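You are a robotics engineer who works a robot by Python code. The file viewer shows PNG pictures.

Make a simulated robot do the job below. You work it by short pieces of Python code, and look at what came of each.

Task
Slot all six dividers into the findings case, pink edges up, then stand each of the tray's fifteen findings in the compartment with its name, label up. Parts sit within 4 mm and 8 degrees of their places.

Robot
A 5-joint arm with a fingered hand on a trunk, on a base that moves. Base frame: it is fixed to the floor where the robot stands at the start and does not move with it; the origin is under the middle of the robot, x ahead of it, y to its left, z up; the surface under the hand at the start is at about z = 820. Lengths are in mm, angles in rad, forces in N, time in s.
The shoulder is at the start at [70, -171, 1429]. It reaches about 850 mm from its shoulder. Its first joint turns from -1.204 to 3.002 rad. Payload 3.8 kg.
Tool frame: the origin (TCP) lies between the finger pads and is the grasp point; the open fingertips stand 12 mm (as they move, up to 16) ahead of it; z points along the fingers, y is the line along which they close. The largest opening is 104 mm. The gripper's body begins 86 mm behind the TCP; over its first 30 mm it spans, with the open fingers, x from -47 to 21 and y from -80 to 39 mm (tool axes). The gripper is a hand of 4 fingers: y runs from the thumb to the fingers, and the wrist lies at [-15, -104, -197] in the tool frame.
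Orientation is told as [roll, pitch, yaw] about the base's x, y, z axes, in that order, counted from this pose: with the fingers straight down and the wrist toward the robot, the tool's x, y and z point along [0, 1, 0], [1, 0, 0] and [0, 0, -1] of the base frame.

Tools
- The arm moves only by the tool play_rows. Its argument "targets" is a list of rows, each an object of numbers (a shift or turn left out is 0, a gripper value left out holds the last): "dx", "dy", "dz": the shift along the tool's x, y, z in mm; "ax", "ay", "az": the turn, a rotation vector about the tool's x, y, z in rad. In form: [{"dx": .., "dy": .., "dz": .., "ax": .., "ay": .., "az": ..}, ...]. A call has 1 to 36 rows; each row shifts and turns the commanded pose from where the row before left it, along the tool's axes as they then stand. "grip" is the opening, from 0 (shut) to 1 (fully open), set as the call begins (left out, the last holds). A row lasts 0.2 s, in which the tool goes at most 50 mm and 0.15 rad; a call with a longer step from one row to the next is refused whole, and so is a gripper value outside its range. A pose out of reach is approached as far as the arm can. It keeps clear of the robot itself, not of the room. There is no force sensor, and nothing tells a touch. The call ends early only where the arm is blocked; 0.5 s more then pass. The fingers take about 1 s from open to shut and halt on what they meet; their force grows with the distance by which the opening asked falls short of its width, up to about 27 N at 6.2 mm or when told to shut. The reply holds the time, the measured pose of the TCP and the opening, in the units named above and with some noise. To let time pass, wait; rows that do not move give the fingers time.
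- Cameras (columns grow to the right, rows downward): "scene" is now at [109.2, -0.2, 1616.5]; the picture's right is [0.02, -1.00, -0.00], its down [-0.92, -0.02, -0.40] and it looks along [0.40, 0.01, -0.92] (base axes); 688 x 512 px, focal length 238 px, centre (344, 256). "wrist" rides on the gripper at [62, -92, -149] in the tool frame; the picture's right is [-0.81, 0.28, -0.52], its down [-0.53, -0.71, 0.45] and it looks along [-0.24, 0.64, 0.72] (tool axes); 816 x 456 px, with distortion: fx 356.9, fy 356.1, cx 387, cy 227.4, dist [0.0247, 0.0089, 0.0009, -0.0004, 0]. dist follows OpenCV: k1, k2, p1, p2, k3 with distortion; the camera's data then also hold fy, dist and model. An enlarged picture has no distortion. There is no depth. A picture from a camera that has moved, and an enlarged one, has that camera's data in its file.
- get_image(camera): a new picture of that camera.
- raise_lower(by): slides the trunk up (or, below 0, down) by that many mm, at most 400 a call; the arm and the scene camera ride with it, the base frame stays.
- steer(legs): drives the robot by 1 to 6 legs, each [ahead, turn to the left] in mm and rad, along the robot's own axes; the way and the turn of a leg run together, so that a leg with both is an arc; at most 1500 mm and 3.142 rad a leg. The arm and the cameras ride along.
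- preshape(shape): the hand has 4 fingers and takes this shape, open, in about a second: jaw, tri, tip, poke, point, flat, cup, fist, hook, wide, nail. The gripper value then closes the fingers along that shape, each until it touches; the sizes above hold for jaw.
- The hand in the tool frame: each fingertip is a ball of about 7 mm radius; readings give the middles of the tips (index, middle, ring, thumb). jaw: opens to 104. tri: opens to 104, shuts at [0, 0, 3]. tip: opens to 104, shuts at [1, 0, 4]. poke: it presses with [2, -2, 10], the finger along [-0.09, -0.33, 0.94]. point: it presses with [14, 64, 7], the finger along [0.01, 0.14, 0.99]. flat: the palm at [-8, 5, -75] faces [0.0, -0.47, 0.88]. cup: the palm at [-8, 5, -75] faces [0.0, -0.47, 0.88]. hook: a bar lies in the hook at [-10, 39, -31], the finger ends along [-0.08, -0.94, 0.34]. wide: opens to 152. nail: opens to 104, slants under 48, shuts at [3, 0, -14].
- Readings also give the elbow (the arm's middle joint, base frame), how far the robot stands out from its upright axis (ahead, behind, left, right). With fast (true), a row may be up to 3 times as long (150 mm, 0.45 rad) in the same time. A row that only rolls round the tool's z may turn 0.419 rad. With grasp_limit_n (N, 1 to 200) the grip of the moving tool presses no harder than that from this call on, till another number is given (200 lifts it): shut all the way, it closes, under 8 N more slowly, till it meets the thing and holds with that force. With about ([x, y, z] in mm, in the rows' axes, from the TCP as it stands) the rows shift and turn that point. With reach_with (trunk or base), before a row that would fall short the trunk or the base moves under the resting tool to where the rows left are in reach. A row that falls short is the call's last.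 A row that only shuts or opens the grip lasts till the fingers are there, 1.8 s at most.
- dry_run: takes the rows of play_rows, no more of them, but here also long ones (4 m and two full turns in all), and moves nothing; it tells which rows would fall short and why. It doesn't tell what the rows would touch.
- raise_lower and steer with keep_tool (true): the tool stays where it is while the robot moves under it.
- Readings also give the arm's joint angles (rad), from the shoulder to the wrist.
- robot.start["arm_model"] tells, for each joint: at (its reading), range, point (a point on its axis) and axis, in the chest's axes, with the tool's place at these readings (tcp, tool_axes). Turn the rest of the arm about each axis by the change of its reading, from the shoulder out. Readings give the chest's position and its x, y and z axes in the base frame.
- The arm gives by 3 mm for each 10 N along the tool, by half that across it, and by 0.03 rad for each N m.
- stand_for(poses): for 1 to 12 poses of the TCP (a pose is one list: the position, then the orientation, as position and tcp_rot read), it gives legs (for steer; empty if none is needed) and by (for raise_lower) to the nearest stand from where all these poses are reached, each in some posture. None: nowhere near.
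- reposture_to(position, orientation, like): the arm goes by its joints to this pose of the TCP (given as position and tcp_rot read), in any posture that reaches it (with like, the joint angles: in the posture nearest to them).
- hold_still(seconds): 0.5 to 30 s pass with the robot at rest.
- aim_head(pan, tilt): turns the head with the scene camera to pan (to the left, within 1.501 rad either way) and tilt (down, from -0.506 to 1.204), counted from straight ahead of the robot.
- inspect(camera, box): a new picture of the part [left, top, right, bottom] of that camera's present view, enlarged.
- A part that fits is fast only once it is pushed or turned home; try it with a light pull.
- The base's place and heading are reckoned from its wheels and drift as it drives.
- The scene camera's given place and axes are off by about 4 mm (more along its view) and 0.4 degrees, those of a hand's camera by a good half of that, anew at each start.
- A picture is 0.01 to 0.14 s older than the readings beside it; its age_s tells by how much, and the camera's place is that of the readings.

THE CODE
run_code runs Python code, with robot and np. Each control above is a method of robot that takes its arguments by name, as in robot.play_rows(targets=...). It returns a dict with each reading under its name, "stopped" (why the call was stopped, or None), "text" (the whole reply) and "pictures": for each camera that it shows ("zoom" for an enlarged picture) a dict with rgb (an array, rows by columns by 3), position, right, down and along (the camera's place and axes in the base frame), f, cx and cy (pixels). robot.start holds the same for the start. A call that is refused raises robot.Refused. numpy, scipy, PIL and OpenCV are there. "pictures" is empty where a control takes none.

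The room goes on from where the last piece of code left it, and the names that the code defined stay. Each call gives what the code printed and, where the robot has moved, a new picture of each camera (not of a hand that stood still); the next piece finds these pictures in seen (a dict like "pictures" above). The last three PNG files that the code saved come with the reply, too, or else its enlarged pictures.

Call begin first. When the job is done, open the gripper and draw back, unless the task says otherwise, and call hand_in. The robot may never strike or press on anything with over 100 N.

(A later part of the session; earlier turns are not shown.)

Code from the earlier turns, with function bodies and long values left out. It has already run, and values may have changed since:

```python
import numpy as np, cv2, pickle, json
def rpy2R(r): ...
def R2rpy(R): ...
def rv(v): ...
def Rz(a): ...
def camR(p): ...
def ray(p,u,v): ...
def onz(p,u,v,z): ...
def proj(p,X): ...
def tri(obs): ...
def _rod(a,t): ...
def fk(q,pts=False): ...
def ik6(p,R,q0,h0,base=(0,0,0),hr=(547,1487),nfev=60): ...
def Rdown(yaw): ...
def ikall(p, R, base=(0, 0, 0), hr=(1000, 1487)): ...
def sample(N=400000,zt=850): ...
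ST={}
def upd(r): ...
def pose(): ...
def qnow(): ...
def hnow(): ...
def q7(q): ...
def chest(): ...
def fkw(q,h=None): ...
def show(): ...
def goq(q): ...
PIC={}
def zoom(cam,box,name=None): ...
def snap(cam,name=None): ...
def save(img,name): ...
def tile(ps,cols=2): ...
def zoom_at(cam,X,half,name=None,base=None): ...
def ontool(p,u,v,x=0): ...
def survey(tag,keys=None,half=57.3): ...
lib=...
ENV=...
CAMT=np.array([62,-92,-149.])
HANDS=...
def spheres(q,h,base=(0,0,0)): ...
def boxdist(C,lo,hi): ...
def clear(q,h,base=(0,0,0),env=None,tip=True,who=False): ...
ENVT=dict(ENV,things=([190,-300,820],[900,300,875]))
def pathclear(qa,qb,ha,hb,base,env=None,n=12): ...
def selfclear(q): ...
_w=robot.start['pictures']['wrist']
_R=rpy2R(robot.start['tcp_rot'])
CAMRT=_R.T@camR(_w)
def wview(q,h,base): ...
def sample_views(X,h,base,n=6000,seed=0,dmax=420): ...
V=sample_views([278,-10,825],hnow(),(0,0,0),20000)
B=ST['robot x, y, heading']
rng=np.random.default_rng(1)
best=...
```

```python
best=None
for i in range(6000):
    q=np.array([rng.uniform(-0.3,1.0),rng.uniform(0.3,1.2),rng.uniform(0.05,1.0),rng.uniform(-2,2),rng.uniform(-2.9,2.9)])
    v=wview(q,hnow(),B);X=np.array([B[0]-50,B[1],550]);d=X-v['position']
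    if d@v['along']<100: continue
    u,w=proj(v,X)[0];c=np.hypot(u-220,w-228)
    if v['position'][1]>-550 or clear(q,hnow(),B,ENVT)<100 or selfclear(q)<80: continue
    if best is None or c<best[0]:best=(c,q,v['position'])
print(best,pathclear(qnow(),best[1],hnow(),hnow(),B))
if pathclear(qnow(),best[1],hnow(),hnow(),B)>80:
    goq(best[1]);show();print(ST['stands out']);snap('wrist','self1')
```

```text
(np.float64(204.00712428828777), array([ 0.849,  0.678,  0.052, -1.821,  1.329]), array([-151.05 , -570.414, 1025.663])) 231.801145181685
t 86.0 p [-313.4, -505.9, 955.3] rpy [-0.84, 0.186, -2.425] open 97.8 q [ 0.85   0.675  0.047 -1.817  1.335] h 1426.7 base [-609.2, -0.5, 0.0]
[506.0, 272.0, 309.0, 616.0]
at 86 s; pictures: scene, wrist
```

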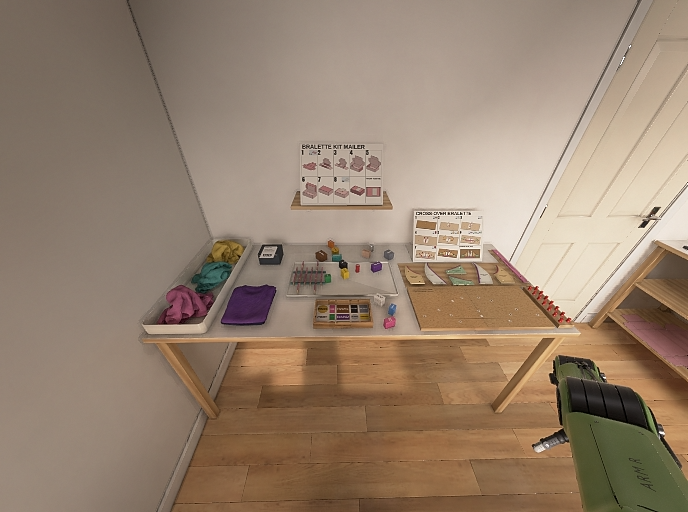

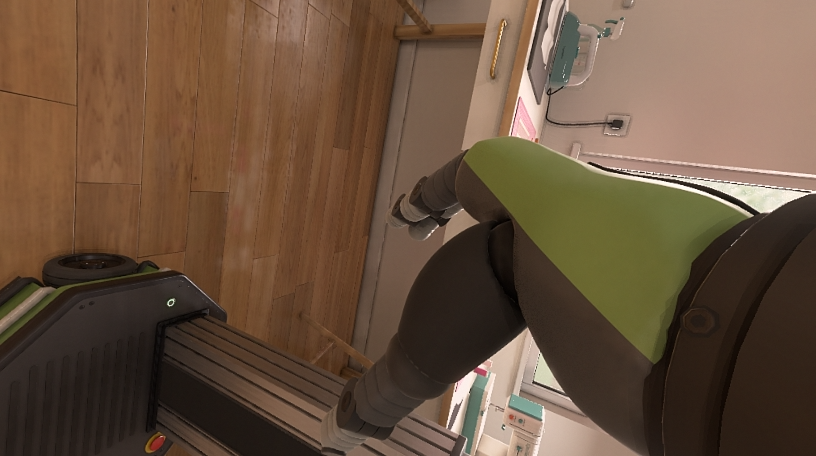

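```python
q=qnow().copy()
ims=[]
for q7_ in (2.2,2.9,0.3):
    q[4]=q7_
    if pathclear(qnow(),q,hnow(),hnow(),B)>60 and selfclear(q)>40:
        goq(q);ims.append(snap('wrist',f'self{q7_}'));print(ims[-1]['position'])
save(tile([PIC['self1']]+ims),'a.png')
```

```text
[-182.  -621.7 1051.5]
[-218.1 -631.4 1090.2]
[-163.3 -493.6 1050.8]
at 96 s; pictures: scene, wrist, a.png
```

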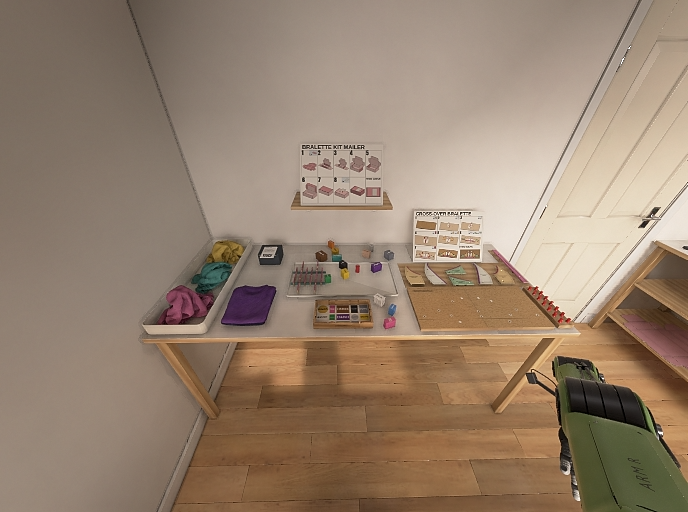

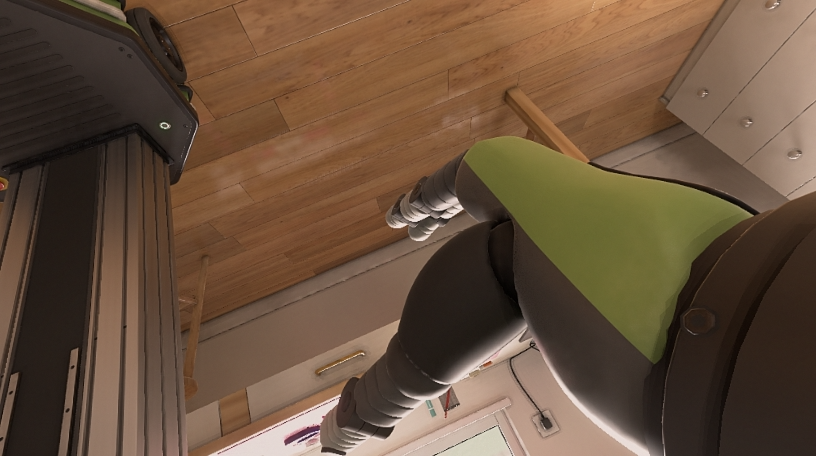

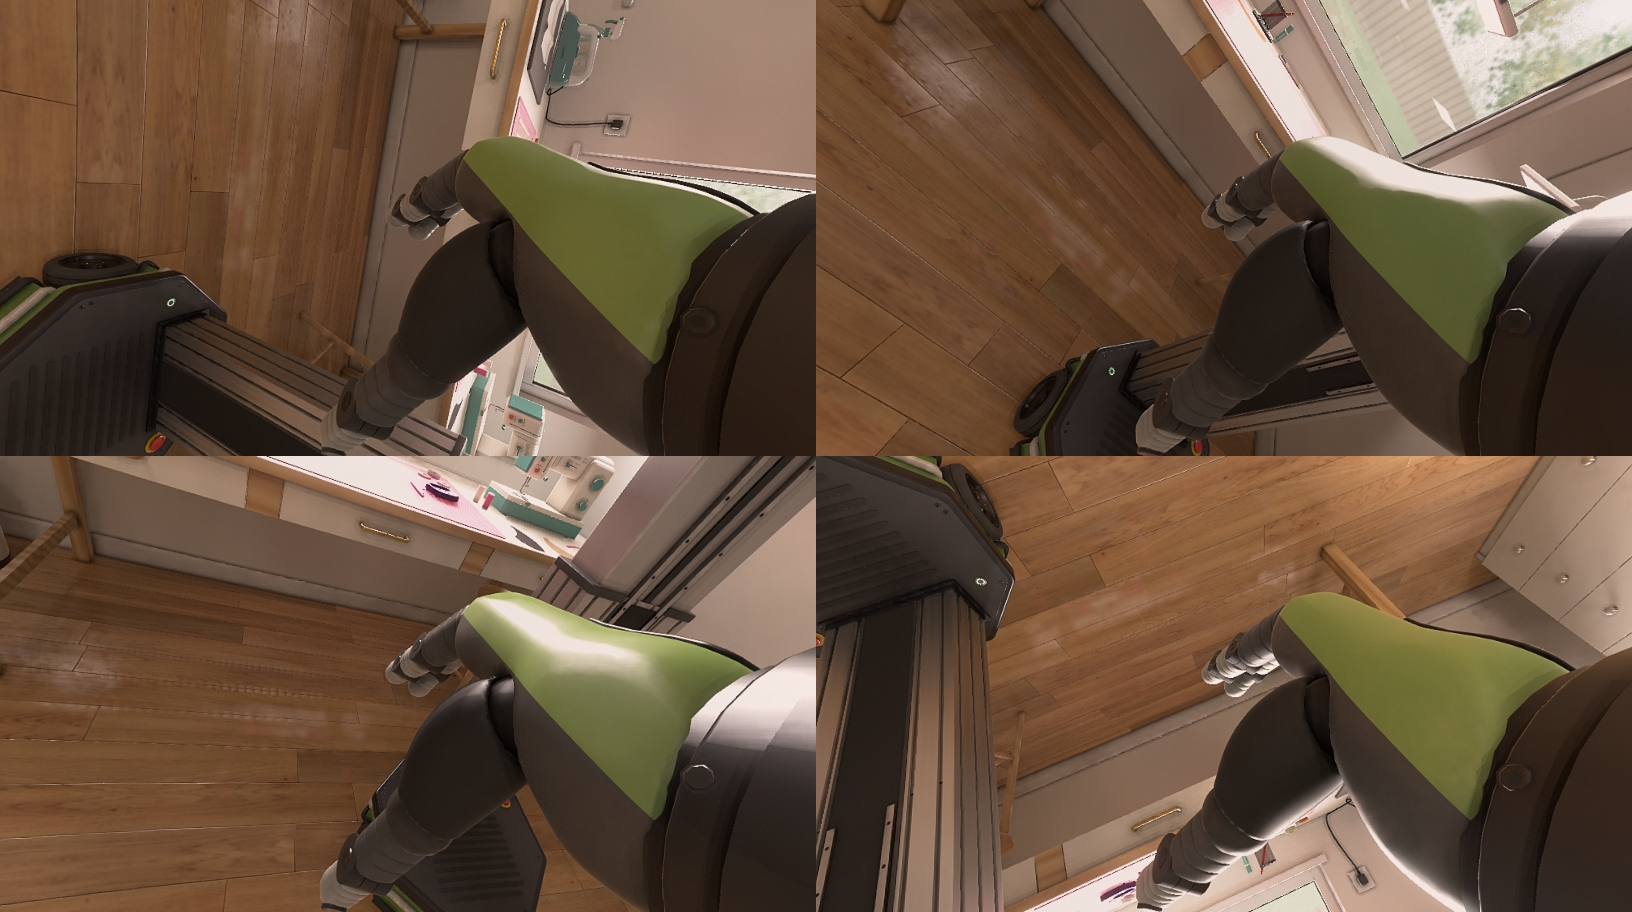

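```python
s1,s2,s3,s4=PIC['self1'],PIC['self2.2'],PIC['self2.9'],PIC['self0.3']
off=np.array([B[0],B[1],0])
X,e=tri([(s1,171,302),(s2,1111-816,371),(s4,165,126)]);print('button',X-off,e)
zb=X[2]
for z in (200,250,300):
    print(z,'col FR',onz(s1,160,324,z)-off,'col BR',onz(s1,210,311,z)-off,'col FL',onz(s1,149,430,z)-off,'base',onz(s1,178,272,z)-off,onz(s1,226,312,z)-off,onz(s1,60,287,z)-off, onz(s3,545,855-456,z)-off,onz(s3,540,906-456,z)-off)
print(onz(s1,90,255,100)-off)
```

```text
button [ -53.789 -198.229  292.757] [2.277763573048642, 2.9896991766648586, 5.094471878065699]
200 col FR [-92.919 -98.964 200.   ] col BR [-233.45  -92.26  200.  ] col FL [-93.566 194.585 200.   ] base [-126.062 -229.265  200.   ] [-290.022  -72.511  200.   ] [ 105.768 -242.073  200.   ] [ 81.063 306.034 200.   ] [209.161 202.087 200.   ]
250 col FR [ -59.604 -127.412  250.   ] col BR [-191.627 -121.113  250.   ] col FL [-60.212 148.364 250.   ] base [ -90.741 -249.823  250.   ] [-244.774 -102.56   250.   ] [ 127.052 -261.856  250.   ] [ 98.477 253.409 250.   ] [219.38  155.301 250.   ]
300 col FR [ -26.29  -155.859  300.   ] col BR [-149.804 -149.966  300.   ] col FL [-26.859 102.143 300.   ] base [ -55.42  -270.381  300.   ] [-199.525 -132.609  300.   ] [ 148.336 -281.638  300.   ] [115.891 200.784 300.   ] [229.599 108.514 300.   ]
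[  13.788 -267.638  100.   ]
at 96 s; pictures: none, as the robot has not moved
```

```python
best=None
for i in range(15000):
    q=np.array([rng.uniform(-0.3,1.3),rng.uniform(0.0,1.3),rng.uniform(0.05,2.4),rng.uniform(-2,2),rng.uniform(-2.9,2.9)])
    v=wview(q,hnow(),B);X=np.array([B[0],B[1],hnow()-200]);d=X-v['position']
    if d@v['along']<250: continue
    u,w=proj(v,X)[0];c=np.hypot(u-220,w-228)
    if best is not None and c>best[0]: continue
    if clear(q,hnow(),B,ENVT)<100 or selfclear(q)<60 or min(selfclear(qnow()+(q-qnow())*t) for t in np.linspace(0,1,10))<40: continue
    best=(c,q,v['position'])
print(best,pathclear(qnow(),best[1],hnow(),hnow(),B))
if pathclear(qnow(),best[1],hnow(),hnow(),B)>80:
    goq(best[1]);show();print(ST['stands out']);snap('wrist','self5')
```

```text
(np.float64(19.20968193321084), array([0.801, 1.292, 2.074, 1.822, 1.146]), array([-308.348, -385.103, 1505.318])) 329.650193299603
t 108.0 p [-403.1, -221.5, 1492.4] rpy [-1.065, -0.058, 3.141] open 97.8 q [0.806 1.286 2.077 1.817 1.152] h 1428.8 base [-609.2, -0.5, 0.0]
[380.0, 272.0, 309.0, 570.0]
at 108 s; pictures: scene, wrist
```

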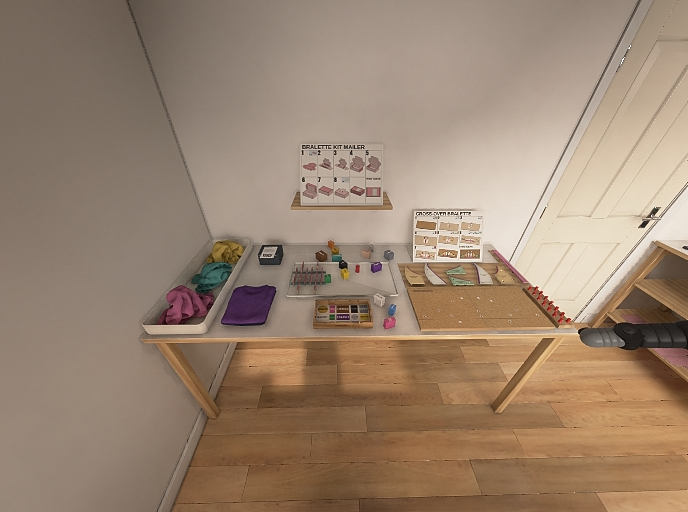

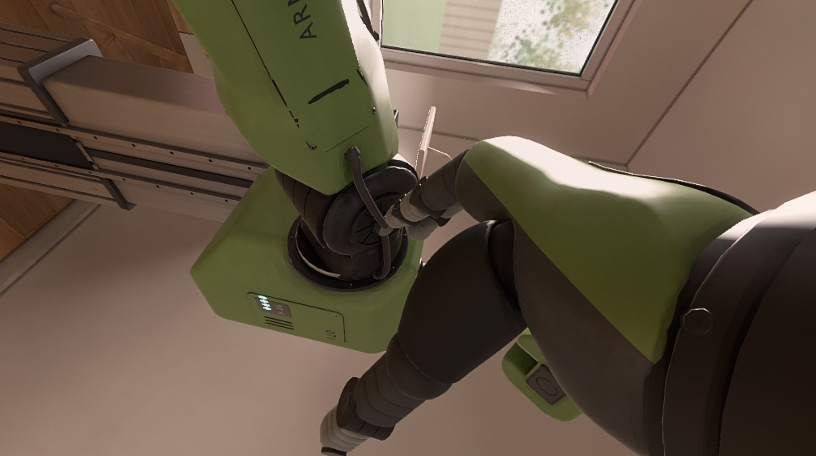

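```python
s5=PIC['self5']
def onplane(p,u,v,ax,val):
    o,d=ray(p,u,v);return o+d*(val-o[ax])/d[ax]
o3=np.array([B[0],B[1],hnow()])
for y in (-100,-60,0,60,100):
    print(y,'bottom front',onplane(s5,191,272,1,y)-o3,'bottom back',onplane(s5,262,172,1,y)-o3,'front',onplane(s5,218,315,1,y)-o3)
for y in (-150,-130):
    print('collar',onplane(s5,18,68,1,y)-off,onplane(s5,95,40,1,y)-off, onplane(s5,130,208,1,-y)-off)
```

```text
-100 bottom front [ 155.156  -99.5   -119.801] bottom back [  10.394  -99.5   -120.623] front [187.785 -99.5   -75.139]
-60 bottom front [ 134.854  -59.5   -147.66 ] bottom back [ -30.37   -59.5   -148.598] front [172.094 -59.5   -96.685]
0 bottom front [ 104.399    0.5   -189.449] bottom back [ -91.516    0.5   -190.56 ] front [ 148.557    0.5   -129.005]
60 bottom front [  73.945   60.5   -231.237] bottom back [-152.662   60.5   -232.523] front [ 125.02    60.5   -161.324]
100 bottom front [  53.642  100.5   -259.096] bottom back [-193.426  100.5   -260.498] front [ 109.329  100.5   -182.87 ]
collar [ -28.476 -149.5   1000.003] [-125.312 -149.5   1017.411] [-75.12  150.5   944.911]
collar [ -56.568 -129.5    956.561] [-161.716 -129.5    975.463] [-61.089 130.5   965.968]
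at 108 s; pictures: none, as the robot has not moved
```

```python
lib = r'''
def wrap(a): return (a+np.pi)%(2*np.pi)-np.pi
def T2(b):
    T=np.eye(4);T[:3,:3]=Rz(b[2]);T[:2,3]=b[:2];return T
def unT2(T): return np.array([T[0,3],T[1,3],np.arctan2(T[1,0],T[0,0])])
def TT(p,R):
    T=np.eye(4);T[:3,:3]=R;T[:3,3]=p;return T
inv=np.linalg.inv
def odo():
    c,Rc=chest();return np.array([c[0],c[1],np.arctan2(Rc[1,0]-Rc[0,1],Rc[0,0]+Rc[1,1])])
def basew(): return unT2(G['Two']@T2(odo()))
COLP=np.array([[-35,150],[-35,-150],[-195,150],[-195,-150.]])
BASEP=np.array([[272,150],[272,-150],[-272,150],[-272,-150],[130,309],[130,-309],[-130,309],[-130,-309.]])
def baseclear(b):
    R=Rz(b[2])[:2,:2];c=COLP@R.T+b[:2];p=BASEP@R.T+b[:2]
    edge=168-0.0215*c[:,1]
    d=[(edge-c[:,0]).min(),(795-p[:,1]).min(),(p[:,0]+1150).min(),np.hypot(b[0]-200,b[1]-770)-345-35,np.hypot(b[0]-230,b[1]+930)-345-45]
    return float(min(d))
def legs_for(a,pts,thf):
    # turn / straight sequences through pts; picks forward or reverse
    import itertools
    best=[]
    for sg in itertools.product((1,-1),repeat=len(pts)):
        cur=np.array(a,float);L=[];cost=0
        for s,p in zip(sg,pts):
            d=np.array(p)-cur[:2];n=np.linalg.norm(d)
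            if n<1e-6: continue
            th=np.arctan2(s*d[1],s*d[0]);t=wrap(th-cur[2])
            L+= [[0,t],[s*n,0]];cost+=abs(t)*350+n+60;cur=np.r_[p,th]
        t=wrap(thf-cur[2]);L.append([0,t]);cost+=abs(t)*350
        best.append((cost,L))
    return best
def simlegs(a,L,step=40):
    cur=np.array(a,float);out=[cur.copy()]
    for s,t in L:
        n=max(1,int(max(abs(s)/step,abs(t)/0.08)))
        for i in range(n):
            th=cur[2]+t/n/2;cur=cur+[s/n*np.cos(th),s/n*np.sin(th),t/n];out.append(cur.copy())
    return out
def route(a,b,q,h,mb=30,ma=35,extra=None):
    a=np.array(a,float);b=np.array(b,float);c=legs_for(a,[b[:2]],b[2])
    ua=np.array([np.cos(a[2]),np.sin(a[2])]);ub=np.array([np.cos(b[2]),np.sin(b[2])])
    vias=[a[:2]+s*ua for s in (-450,-300,-200,-120,-70,70,150,300)]+[b[:2]+s*ub for s in (-450,-300,-200,-120,-70,70,150,300)]
    m=(a[:2]+b[:2])/2
    vias+=[m+[dx,dy] for dx in (-400,-250,-120) for dy in (-200,0,200)]
    for v in vias: c+=legs_for(a,[v,b[:2]],b[2])
    for s1 in (-300,-150):
        for s2 in (-300,-150): c+=legs_for(a,[a[:2]+s1*ua,b[:2]+s2*ub],b[2])
    c.sort(key=lambda x:x[0])
    C0,r0=spheres(q,h);p,R=fk(q)
    tp=[([0,45,0],15),([0,-45,0],15),([0,0,0],15)]+(extra or [])
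    C0=np.vstack([C0]+[p+R@np.array(t,float)+[0,0,h] for t,_ in tp]);r0=np.r_[r0,[x for _,x in tp]]
    mb=min(mb,baseclear(a)-1,baseclear(b)-1)
    for cost,L in c:
        L=[l for l in L if abs(l[0])>0.5 or abs(l[1])>0.002]
        S=simlegs(a,L)
        if min(baseclear(s) for s in S)<mb: continue
        C=np.vstack([C0@Rz(s[2]).T+[s[0],s[1],0] for s in S]);r=np.tile(r0,len(S))
        if min((boxdist(C,lo,hi)-r).min() for lo,hi in ENVT.values())<ma: continue
        return L
    return None
def drive(b,extra=None,verbose=True):
    L=route(basew(),b,qnow(),hnow(),extra=extra)
    if L is None: raise RuntimeError('no route')
    if verbose: print('legs',np.round(L,3).tolist())
    for i in range(0,len(L),6):
        r=upd(robot.steer(legs=[[float(s),float(t)] for s,t in L[i:i+6]]))
        if r.get('stopped'): raise RuntimeError('steer stopped')
    upd(robot.hold_still(seconds=0.5))
    if verbose: print('base',basew(),'wanted',np.array(b))
def seth(h):
    h=min(h,1486)
    while abs(h-hnow())>400: upd(robot.raise_lower(by=float(np.sign(h-hnow())*390)))
    if abs(h-hnow())>0.5: upd(robot.raise_lower(by=float(h-hnow())))
'''
open('/workdir/lib5.py','w').write(lib); exec(lib)
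G=dict(Two=np.eye(4))
QT=np.array([-0.1,0.15,2.25,-1.45,0.0])
print(fk(QT)[0],[round(selfclear(qnow()+(QT-qnow())*t)) for t in np.linspace(0,1,10)])
q=qnow().copy();q[3]=0;goq(q);goq(QT);show()
drive([-150,230,0])
upd(robot.aim_head(pan=-0.2,tilt=0.95))
```

```text
[ 434.277 -208.951 -399.776] [113, 98, 137, 208, 235, 204, 167, 127, 86, 44]
Traceback (most recent call last):
  File "code23", line 81, in <module>
    q=qnow().copy();q[3]=0;goq(q);goq(QT);show()
                                  ~~~^^^^
Refused: it found no way there; nothing moved
at 114 s; pictures: scene, wrist
```

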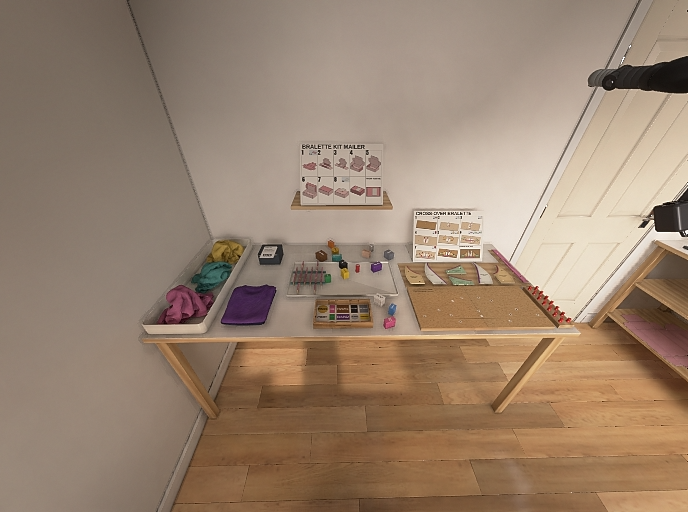

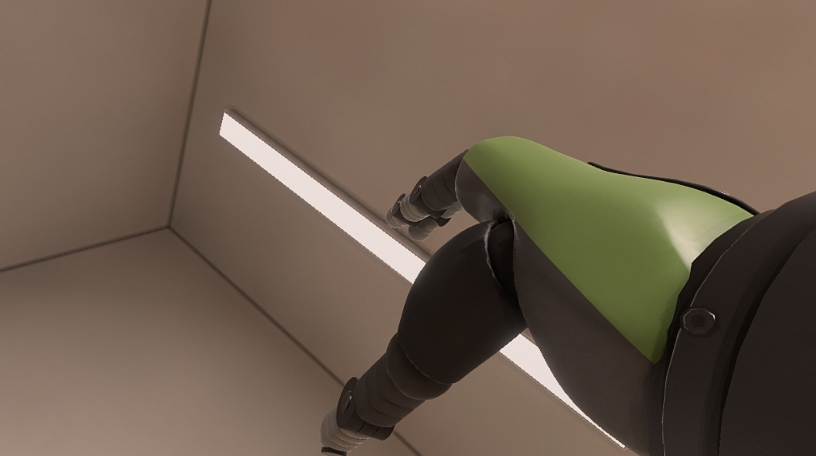

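```python
def goq_steps(q,maxd=0.7):
    qa=qnow();n=max(1,int(np.ceil(np.abs((q-qa)*[1,1,1,0.7,0.4]).max()/maxd)))
    for i in range(1,n+1): goq(qa+(q-qa)*i/n)
goq_steps(QT,0.5);show()
drive([-150,230,0])
upd(robot.aim_head(pan=-0.2,tilt=0.95));show()
```

```text
t 120.3 p [-178.1, -208.7, 1026.8] rpy [-0.151, -0.056, 0.023] open 97.8 q [-0.106  0.152  2.253 -1.443  0.002] h 1426.1 base [-609.1, -0.5, 0.0]
legs [[0.0, 0.463], [515.101, 0.0], [0.0, -0.464]]
base [-150.2    236.7      0.013] wanted [-150  230    0]
t 128.1 p [286.8, 32.8, 1026.4] rpy [-0.15, -0.051, 0.035] open 97.8 q [-0.099  0.152  2.248 -1.449  0.002] h 1424.4 base [-149.7, 236.8, 0.018]
at 128 s; pictures: scene, wrist
```

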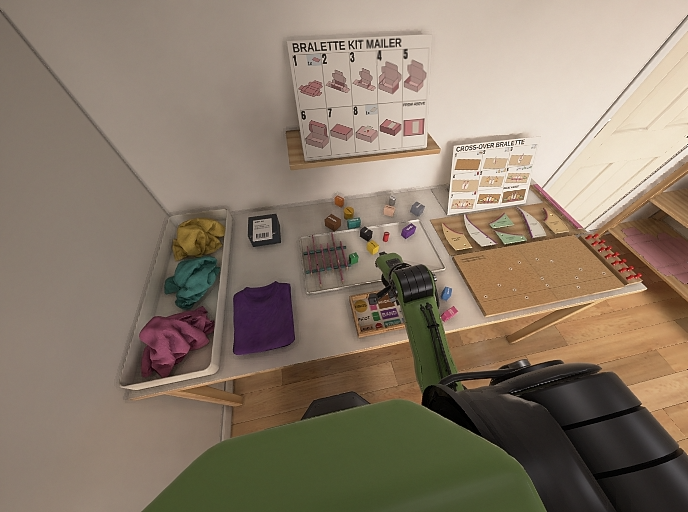

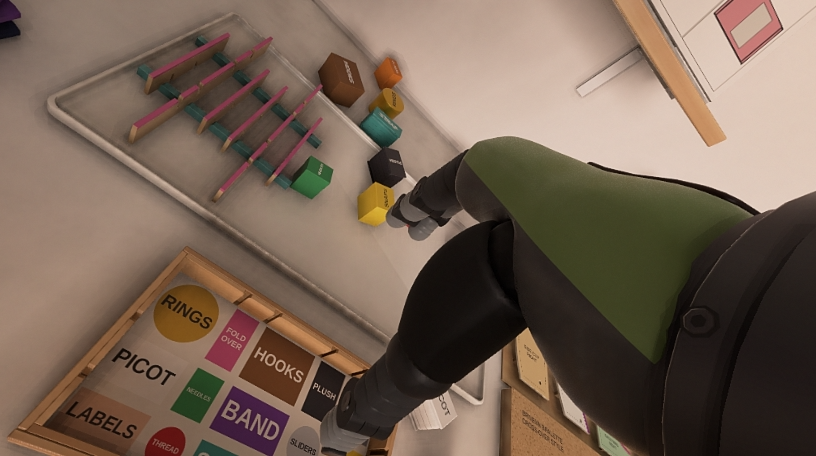

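```python
print(odo(),ST['robot x, y, heading'])
upd(robot.hold_still(seconds=1));print(odo(),ST['robot x, y, heading'])
Bw=basew()
VV=[]
for h in (1300,1400,1480):
    V=sample_views([278,0,825],h,Bw,15000,seed=h,dmax=400);print(h,len(V));VV+=[(q,h) for q in V]
# pick diverse
def feat(q,h):
    v=wview(q,h,Bw);return np.r_[v['position']/150,v['right'],v['along']]
F=np.array([feat(q,h) for q,h in VV]);sel=[0]
for i in range(11):
    d=np.min([np.linalg.norm(F-F[j],axis=1) for j in sel],axis=0);sel.append(int(d.argmax()))
CV=sorted([VV[i] for i in sel],key=lambda x:(x[1],x[0][4]))
for q,h in CV: print(q,h,wview(q,h,Bw)['position'],round(clear(q,h,Bw,ENVT)))
```

```text
[-150.4    236.6      0.013] [-149.7, 236.8, 0.018]
[-150.4    236.6      0.013] [-149.7, 236.8, 0.018]
1300 7
1400 89
1480 136
[-0.551  0.86   2.406 -0.824 -0.045] 1300 [  79.693  -10.112 1004.978] 53
[ 0.613 -0.027  1.226 -1.816 -1.019] 1400 [ 347.298  110.206 1139.178] 49
[ 0.223  0.127  2.166 -1.777 -0.531] 1400 [ 223.046   94.337 1187.7  ] 167
[-0.624  0.624  2.344 -1.417  0.965] 1400 [  92.623   31.823 1086.28 ] 52
[ 0.464  0.064  1.181 -1.528 -1.902] 1480 [ 323.646   -1.303 1131.03 ] 45
[-0.775  0.284  2.157 -0.393 -1.763] 1480 [  -7.326  -38.656 1063.481] 102
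[-0.168  0.217  2.028 -1.236 -1.393] 1480 [ 139.567   -5.029 1117.894] 103
[ 0.567  0.33   1.127 -1.768 -0.012] 1480 [ 390.52  -19.49 1173.05] 105
[-0.21   0.422  2.23  -1.716  1.201] 1480 [ 224.359   32.732 1212.493] 149
[-0.739  1.098  1.857 -0.165  1.534] 1480 [ 103.61  -103.563 1162.772] 122
[-0.79   0.205  1.86  -0.323  2.292] 1480 [  28.56   -10.574 1080.606] 56
[-0.626  0.248  2.377 -1.636  2.483] 1480 [ 109.164  -13.285 1184.047] 136
at 131 s; pictures: scene, wrist
```

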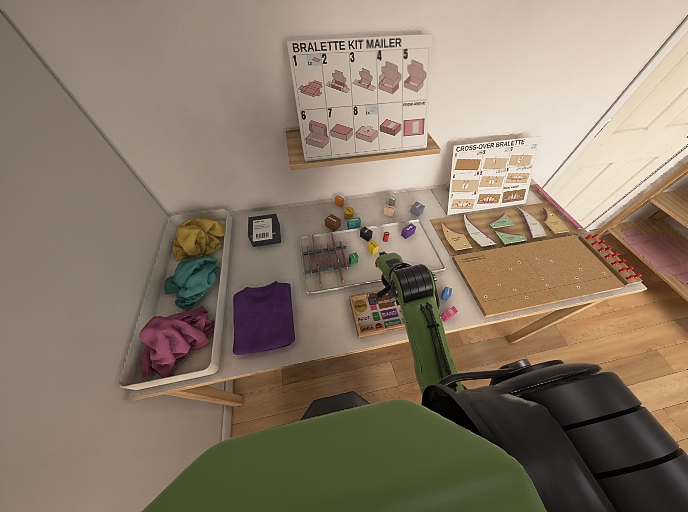

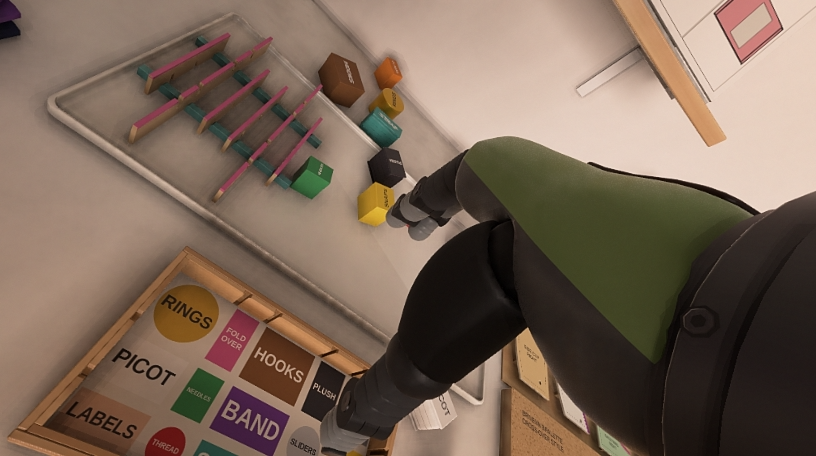

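```python
def pathok(qa,qb,h,b,m=35,env=None):
    return pathclear(qa,qb,h,h,b,env)>m and min(selfclear(qa+(qb-qa)*t) for t in np.linspace(0,1,8))>min(15,selfclear(qa)-1,selfclear(qb)-1)
def safe_go(q,h,m=35,env=None):
    b=basew();qa=qnow();q=np.array(q,float)
    for ht in sorted({min(1486,max(h,hnow())+d) for d in (0,40,80,150,300)}):
        if pathok(qa,q,ht,b,m,env):
            if ht>hnow()+3: seth(ht)
            goq_steps(q);
            if abs(h-hnow())>4: seth(h)
            return
    for via in (QT,np.r_[QT[:4],q[4]],np.array([0.2,0.5,2.2,-1.2,(q[4]+qa[4])/2])):
      for ht in sorted({min(1486,max(h,hnow())+d) for d in (0,80,300)}):
        if pathok(qa,via,ht,b,m,env) and pathok(via,q,ht,b,m,env):
            if ht>hnow()+3: seth(ht)
            goq_steps(via);goq_steps(q)
            if abs(h-hnow())>4: seth(h)
            return
    raise RuntimeError('no safe path')
upd(robot.play_rows(targets=[{}],grip=0.1))
def wshots(tag):
    snap('wrist',tag);zoom('wrist',[0,0,408,228],tag+'_a');zoom('wrist',[0,228,408,456],tag+'_b')
for i,(q,h) in enumerate(CV):
    try:
        safe_go(q,h);upd(robot.hold_still(seconds=0.5));wshots(f'C{i}');show()
    except (RuntimeError,robot.Refused) as e: print(i,'skip',e)
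ks=[f'C{i}' for i in range(12) if f'C{i}' in PIC]
save(tile([PIC[k]['rgb'][:,:460] for k in ks],4),'a.png')
```

```text
t 141.6 p [250.6, -57.7, 947.6] rpy [-0.743, -0.114, 0.708] open 10.4 q [-0.55   0.862  2.407 -0.822 -0.045] h 1299.2 base [-149.7, 236.8, 0.018]
t 149.2 p [398.4, 69.4, 964.2] rpy [-0.011, 0.615, 1.04] open 10.4 q [ 0.618 -0.026  1.218 -1.81  -1.019] h 1400.9 base [-149.7, 236.8, 0.018]
t 152.8 p [336.1, 15.0, 1065.1] rpy [-0.412, 0.143, 0.389] open 10.4 q [ 0.222  0.126  2.169 -1.777 -0.531] h 1400.9 base [-149.7, 236.8, 0.018]
t 156.5 p [111.7, -76.3, 936.5] rpy [-0.128, 0.128, -0.548] open 10.4 q [-0.628  0.628  2.347 -1.415  0.967] h 1400.9 base [-149.7, 236.8, 0.018]
t 163.8 p [407.6, -8.4, 964.8] rpy [-0.124, 0.735, 1.812] open 10.4 q [ 0.466  0.065  1.178 -1.527 -1.902] h 1479.1 base [-149.7, 236.8, 0.018]
t 171.4 p [171.4, -15.4, 1018.0] rpy [-1.274, 0.664, 1.245] open 10.4 q [-0.775  0.29   2.154 -0.389 -1.759] h 1479.1 base [-149.7, 236.8, 0.018]
t 173.7 p [291.2, -47.3, 1016.3] rpy [-0.812, 0.604, 1.027] open 10.4 q [-0.171  0.218  2.026 -1.23  -1.398] h 1479.1 base [-149.7, 236.8, 0.018]
t 177.3 p [348.0, -122.1, 1022.3] rpy [-0.357, 0.667, -0.384] open 10.4 q [ 0.567  0.332  1.126 -1.768 -0.01 ] h 1479.1 base [-149.7, 236.8, 0.018]
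t 181.1 p [220.8, -49.8, 1044.7] rpy [0.098, 0.158, -0.995] open 10.4 q [-0.211  0.424  2.229 -1.709  1.203] h 1479.1 base [-149.7, 236.8, 0.018]
t 185.1 p [215.0, -133.2, 1016.9] rpy [0.408, -0.158, -0.267] open 10.4 q [-0.738  1.098  1.854 -0.162  1.536] h 1479.1 base [-149.7, 236.8, 0.018]
t 188.8 p [113.0, 32.7, 919.2] rpy [0.996, 0.785, -1.394] open 10.4 q [-0.789  0.208  1.857 -0.321  2.297] h 1479.1 base [-149.7, 236.8, 0.018]
t 192.2 p [98.4, 6.7, 999.2] rpy [0.262, 0.58, -2.159] open 10.4 q [-0.625  0.251  2.375 -1.637  2.484] h 1479.1 base [-149.7, 236.8, 0.018]
at 192 s; pictures: scene, wrist, a.png
```

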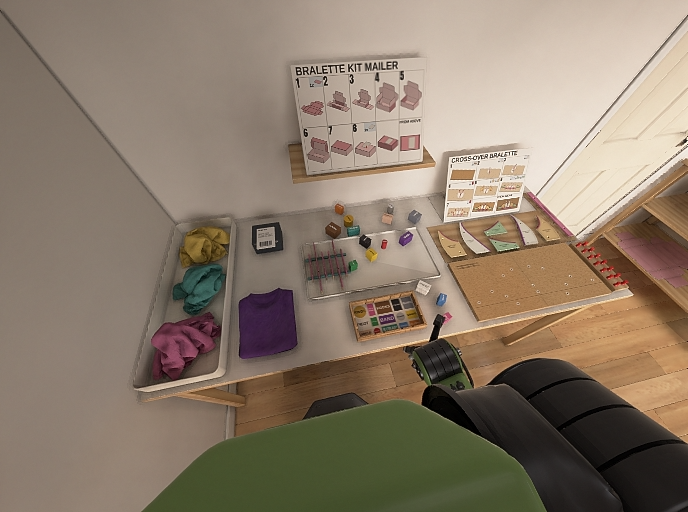

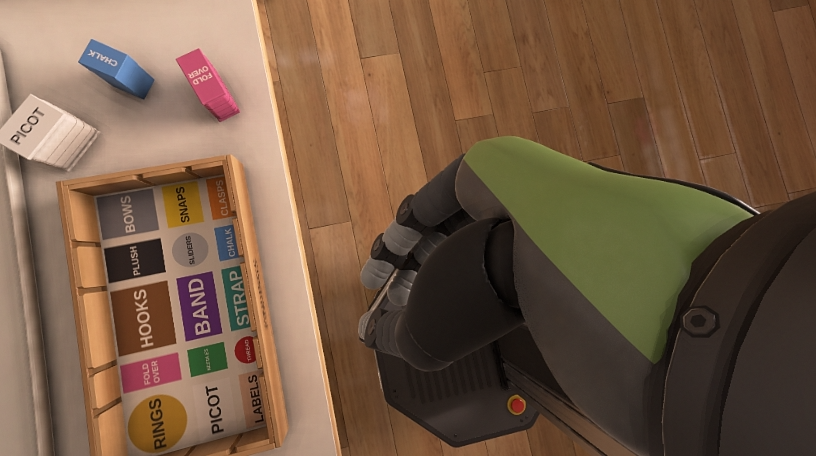

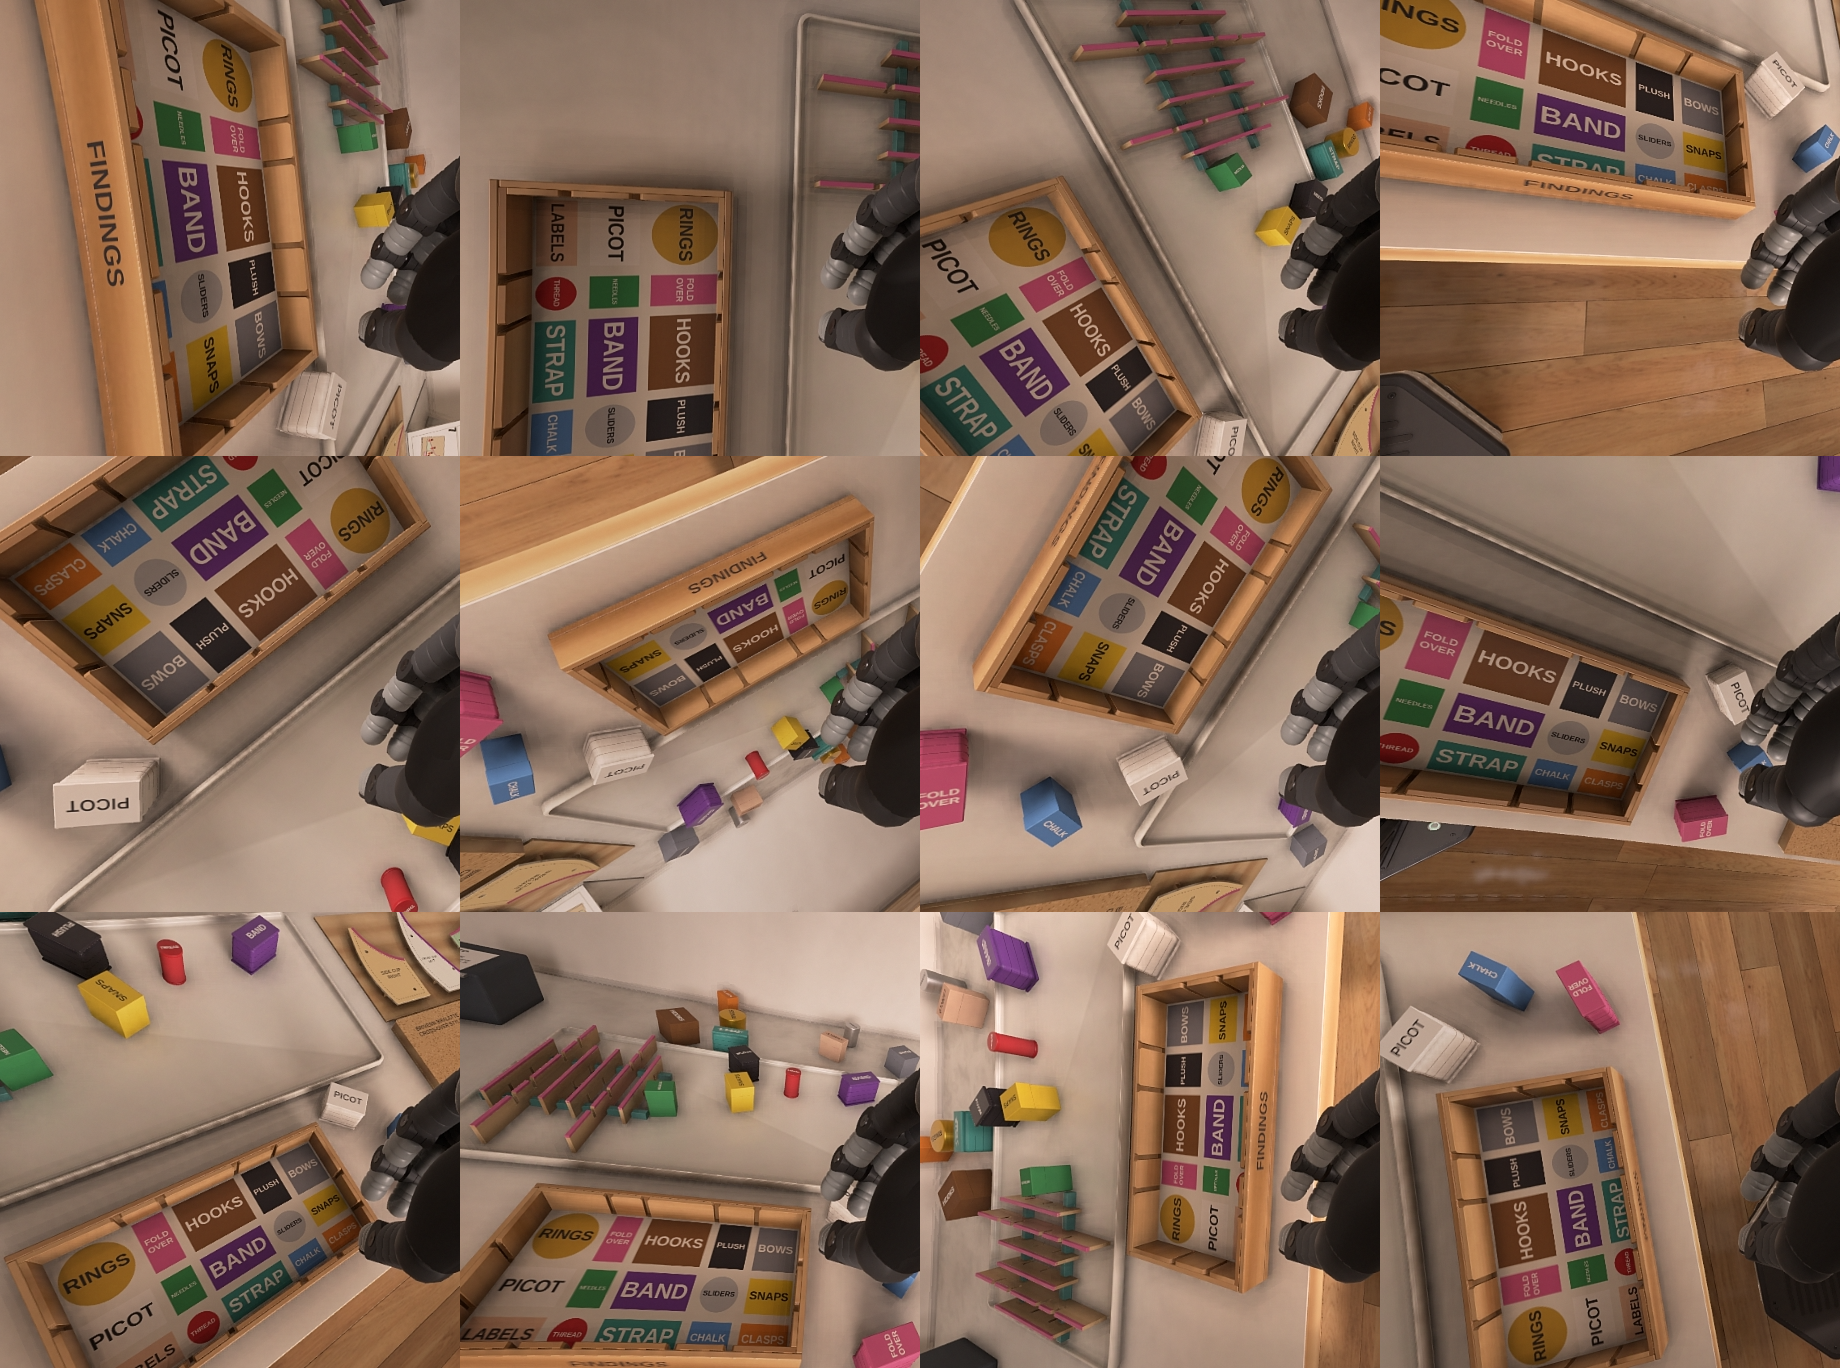

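```python
for i,(pan,tilt) in enumerate([(-0.4,0.9),(-1.0,1.0),(0.4,0.9),(-0.4,0.5),(-0.9,0.6),(0.1,0.6),(-0.4,1.1)]):
    upd(robot.aim_head(pan=pan,tilt=tilt));upd(robot.hold_still(seconds=0.5))
    survey(f'D{i}',['case','rack','cork','pat','mid','near'] if i in(0,3) else ['case','cork'])
lib = r'''
def sampimg(p,uv,gray=False):
    img=p['rgb'];m=(uv-0.5).astype(np.float32)
    return cv2.remap(img,m[...,0],m[...,1],cv2.INTER_CUBIC,borderMode=cv2.BORDER_CONSTANT,borderValue=0)
def ortho(p,z,xr,yr,s=4.,T=None):
    # rows: x from high to low; columns: y from high to low
    xs=xr[1]-(np.arange(int((xr[1]-xr[0])*s))+0.5)/s;ys=yr[1]-(np.arange(int((yr[1]-yr[0])*s))+0.5)/s
    X=np.stack(np.broadcast_arrays(xs[:,None],ys[None,:],z),-1).reshape(-1,3).astype(float)
    if T is not None: X=X@T[:3,:3].T+T[:3,3]
    uv=proj(p,X);uv[((X-np.array(p['position']))@camR(p))[:,2]<10]=-100
    return sampimg(p,uv.reshape(len(xs),len(ys),2))
'''
open('/workdir/lib6.py','w').write(lib); exec(lib)
ks=['A1_case','A2_case','D0_case','C1','C2','C4','C6','C7','C8','C9','C10','C11']
save(tile([ortho(PIC[k],825,(180,380),(-150,150),2) for k in ks],3),'a.png')
for k in ('C1','C1_a','C1_b'): print({a:b for a,b in PIC[k].items() if a not in('rgb','st')})
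```

```text
{'position': array([ 349.2,  109. , 1139.1]), 'right': array([0.961, 0.048, 0.272]), 'down': array([ 0.038, -0.998,  0.044]), 'along': array([ 0.274, -0.032, -0.961]), 'f': 356.9, 'cx': 387.0, 'cy': 227.4, 'fy': 356.1, 'dist': array([ 0.025,  0.009,  0.001, -0.   ,  0.   ]), 'model': 'radial', 'age_s': 0.104, 'cam': 'wrist'}
{'position': array([ 349.2,  109. , 1139.1]), 'right': array([0.961, 0.048, 0.272]), 'down': array([ 0.038, -0.998,  0.044]), 'along': array([ 0.274, -0.032, -0.961]), 'f': 713.8, 'cx': 759.5, 'cy': 451.4, 'age_s': 0.104, 'cam': 'wrist'}
{'position': array([ 349.2,  109. , 1139.1]), 'right': array([0.961, 0.048, 0.272]), 'down': array([ 0.038, -0.998,  0.044]), 'along': array([ 0.274, -0.032, -0.961]), 'f': 715.1, 'cx': 760.1, 'cy': -0.6, 'age_s': 0.104, 'cam': 'wrist'}
at 206 s; pictures: scene, wrist, a.png
```

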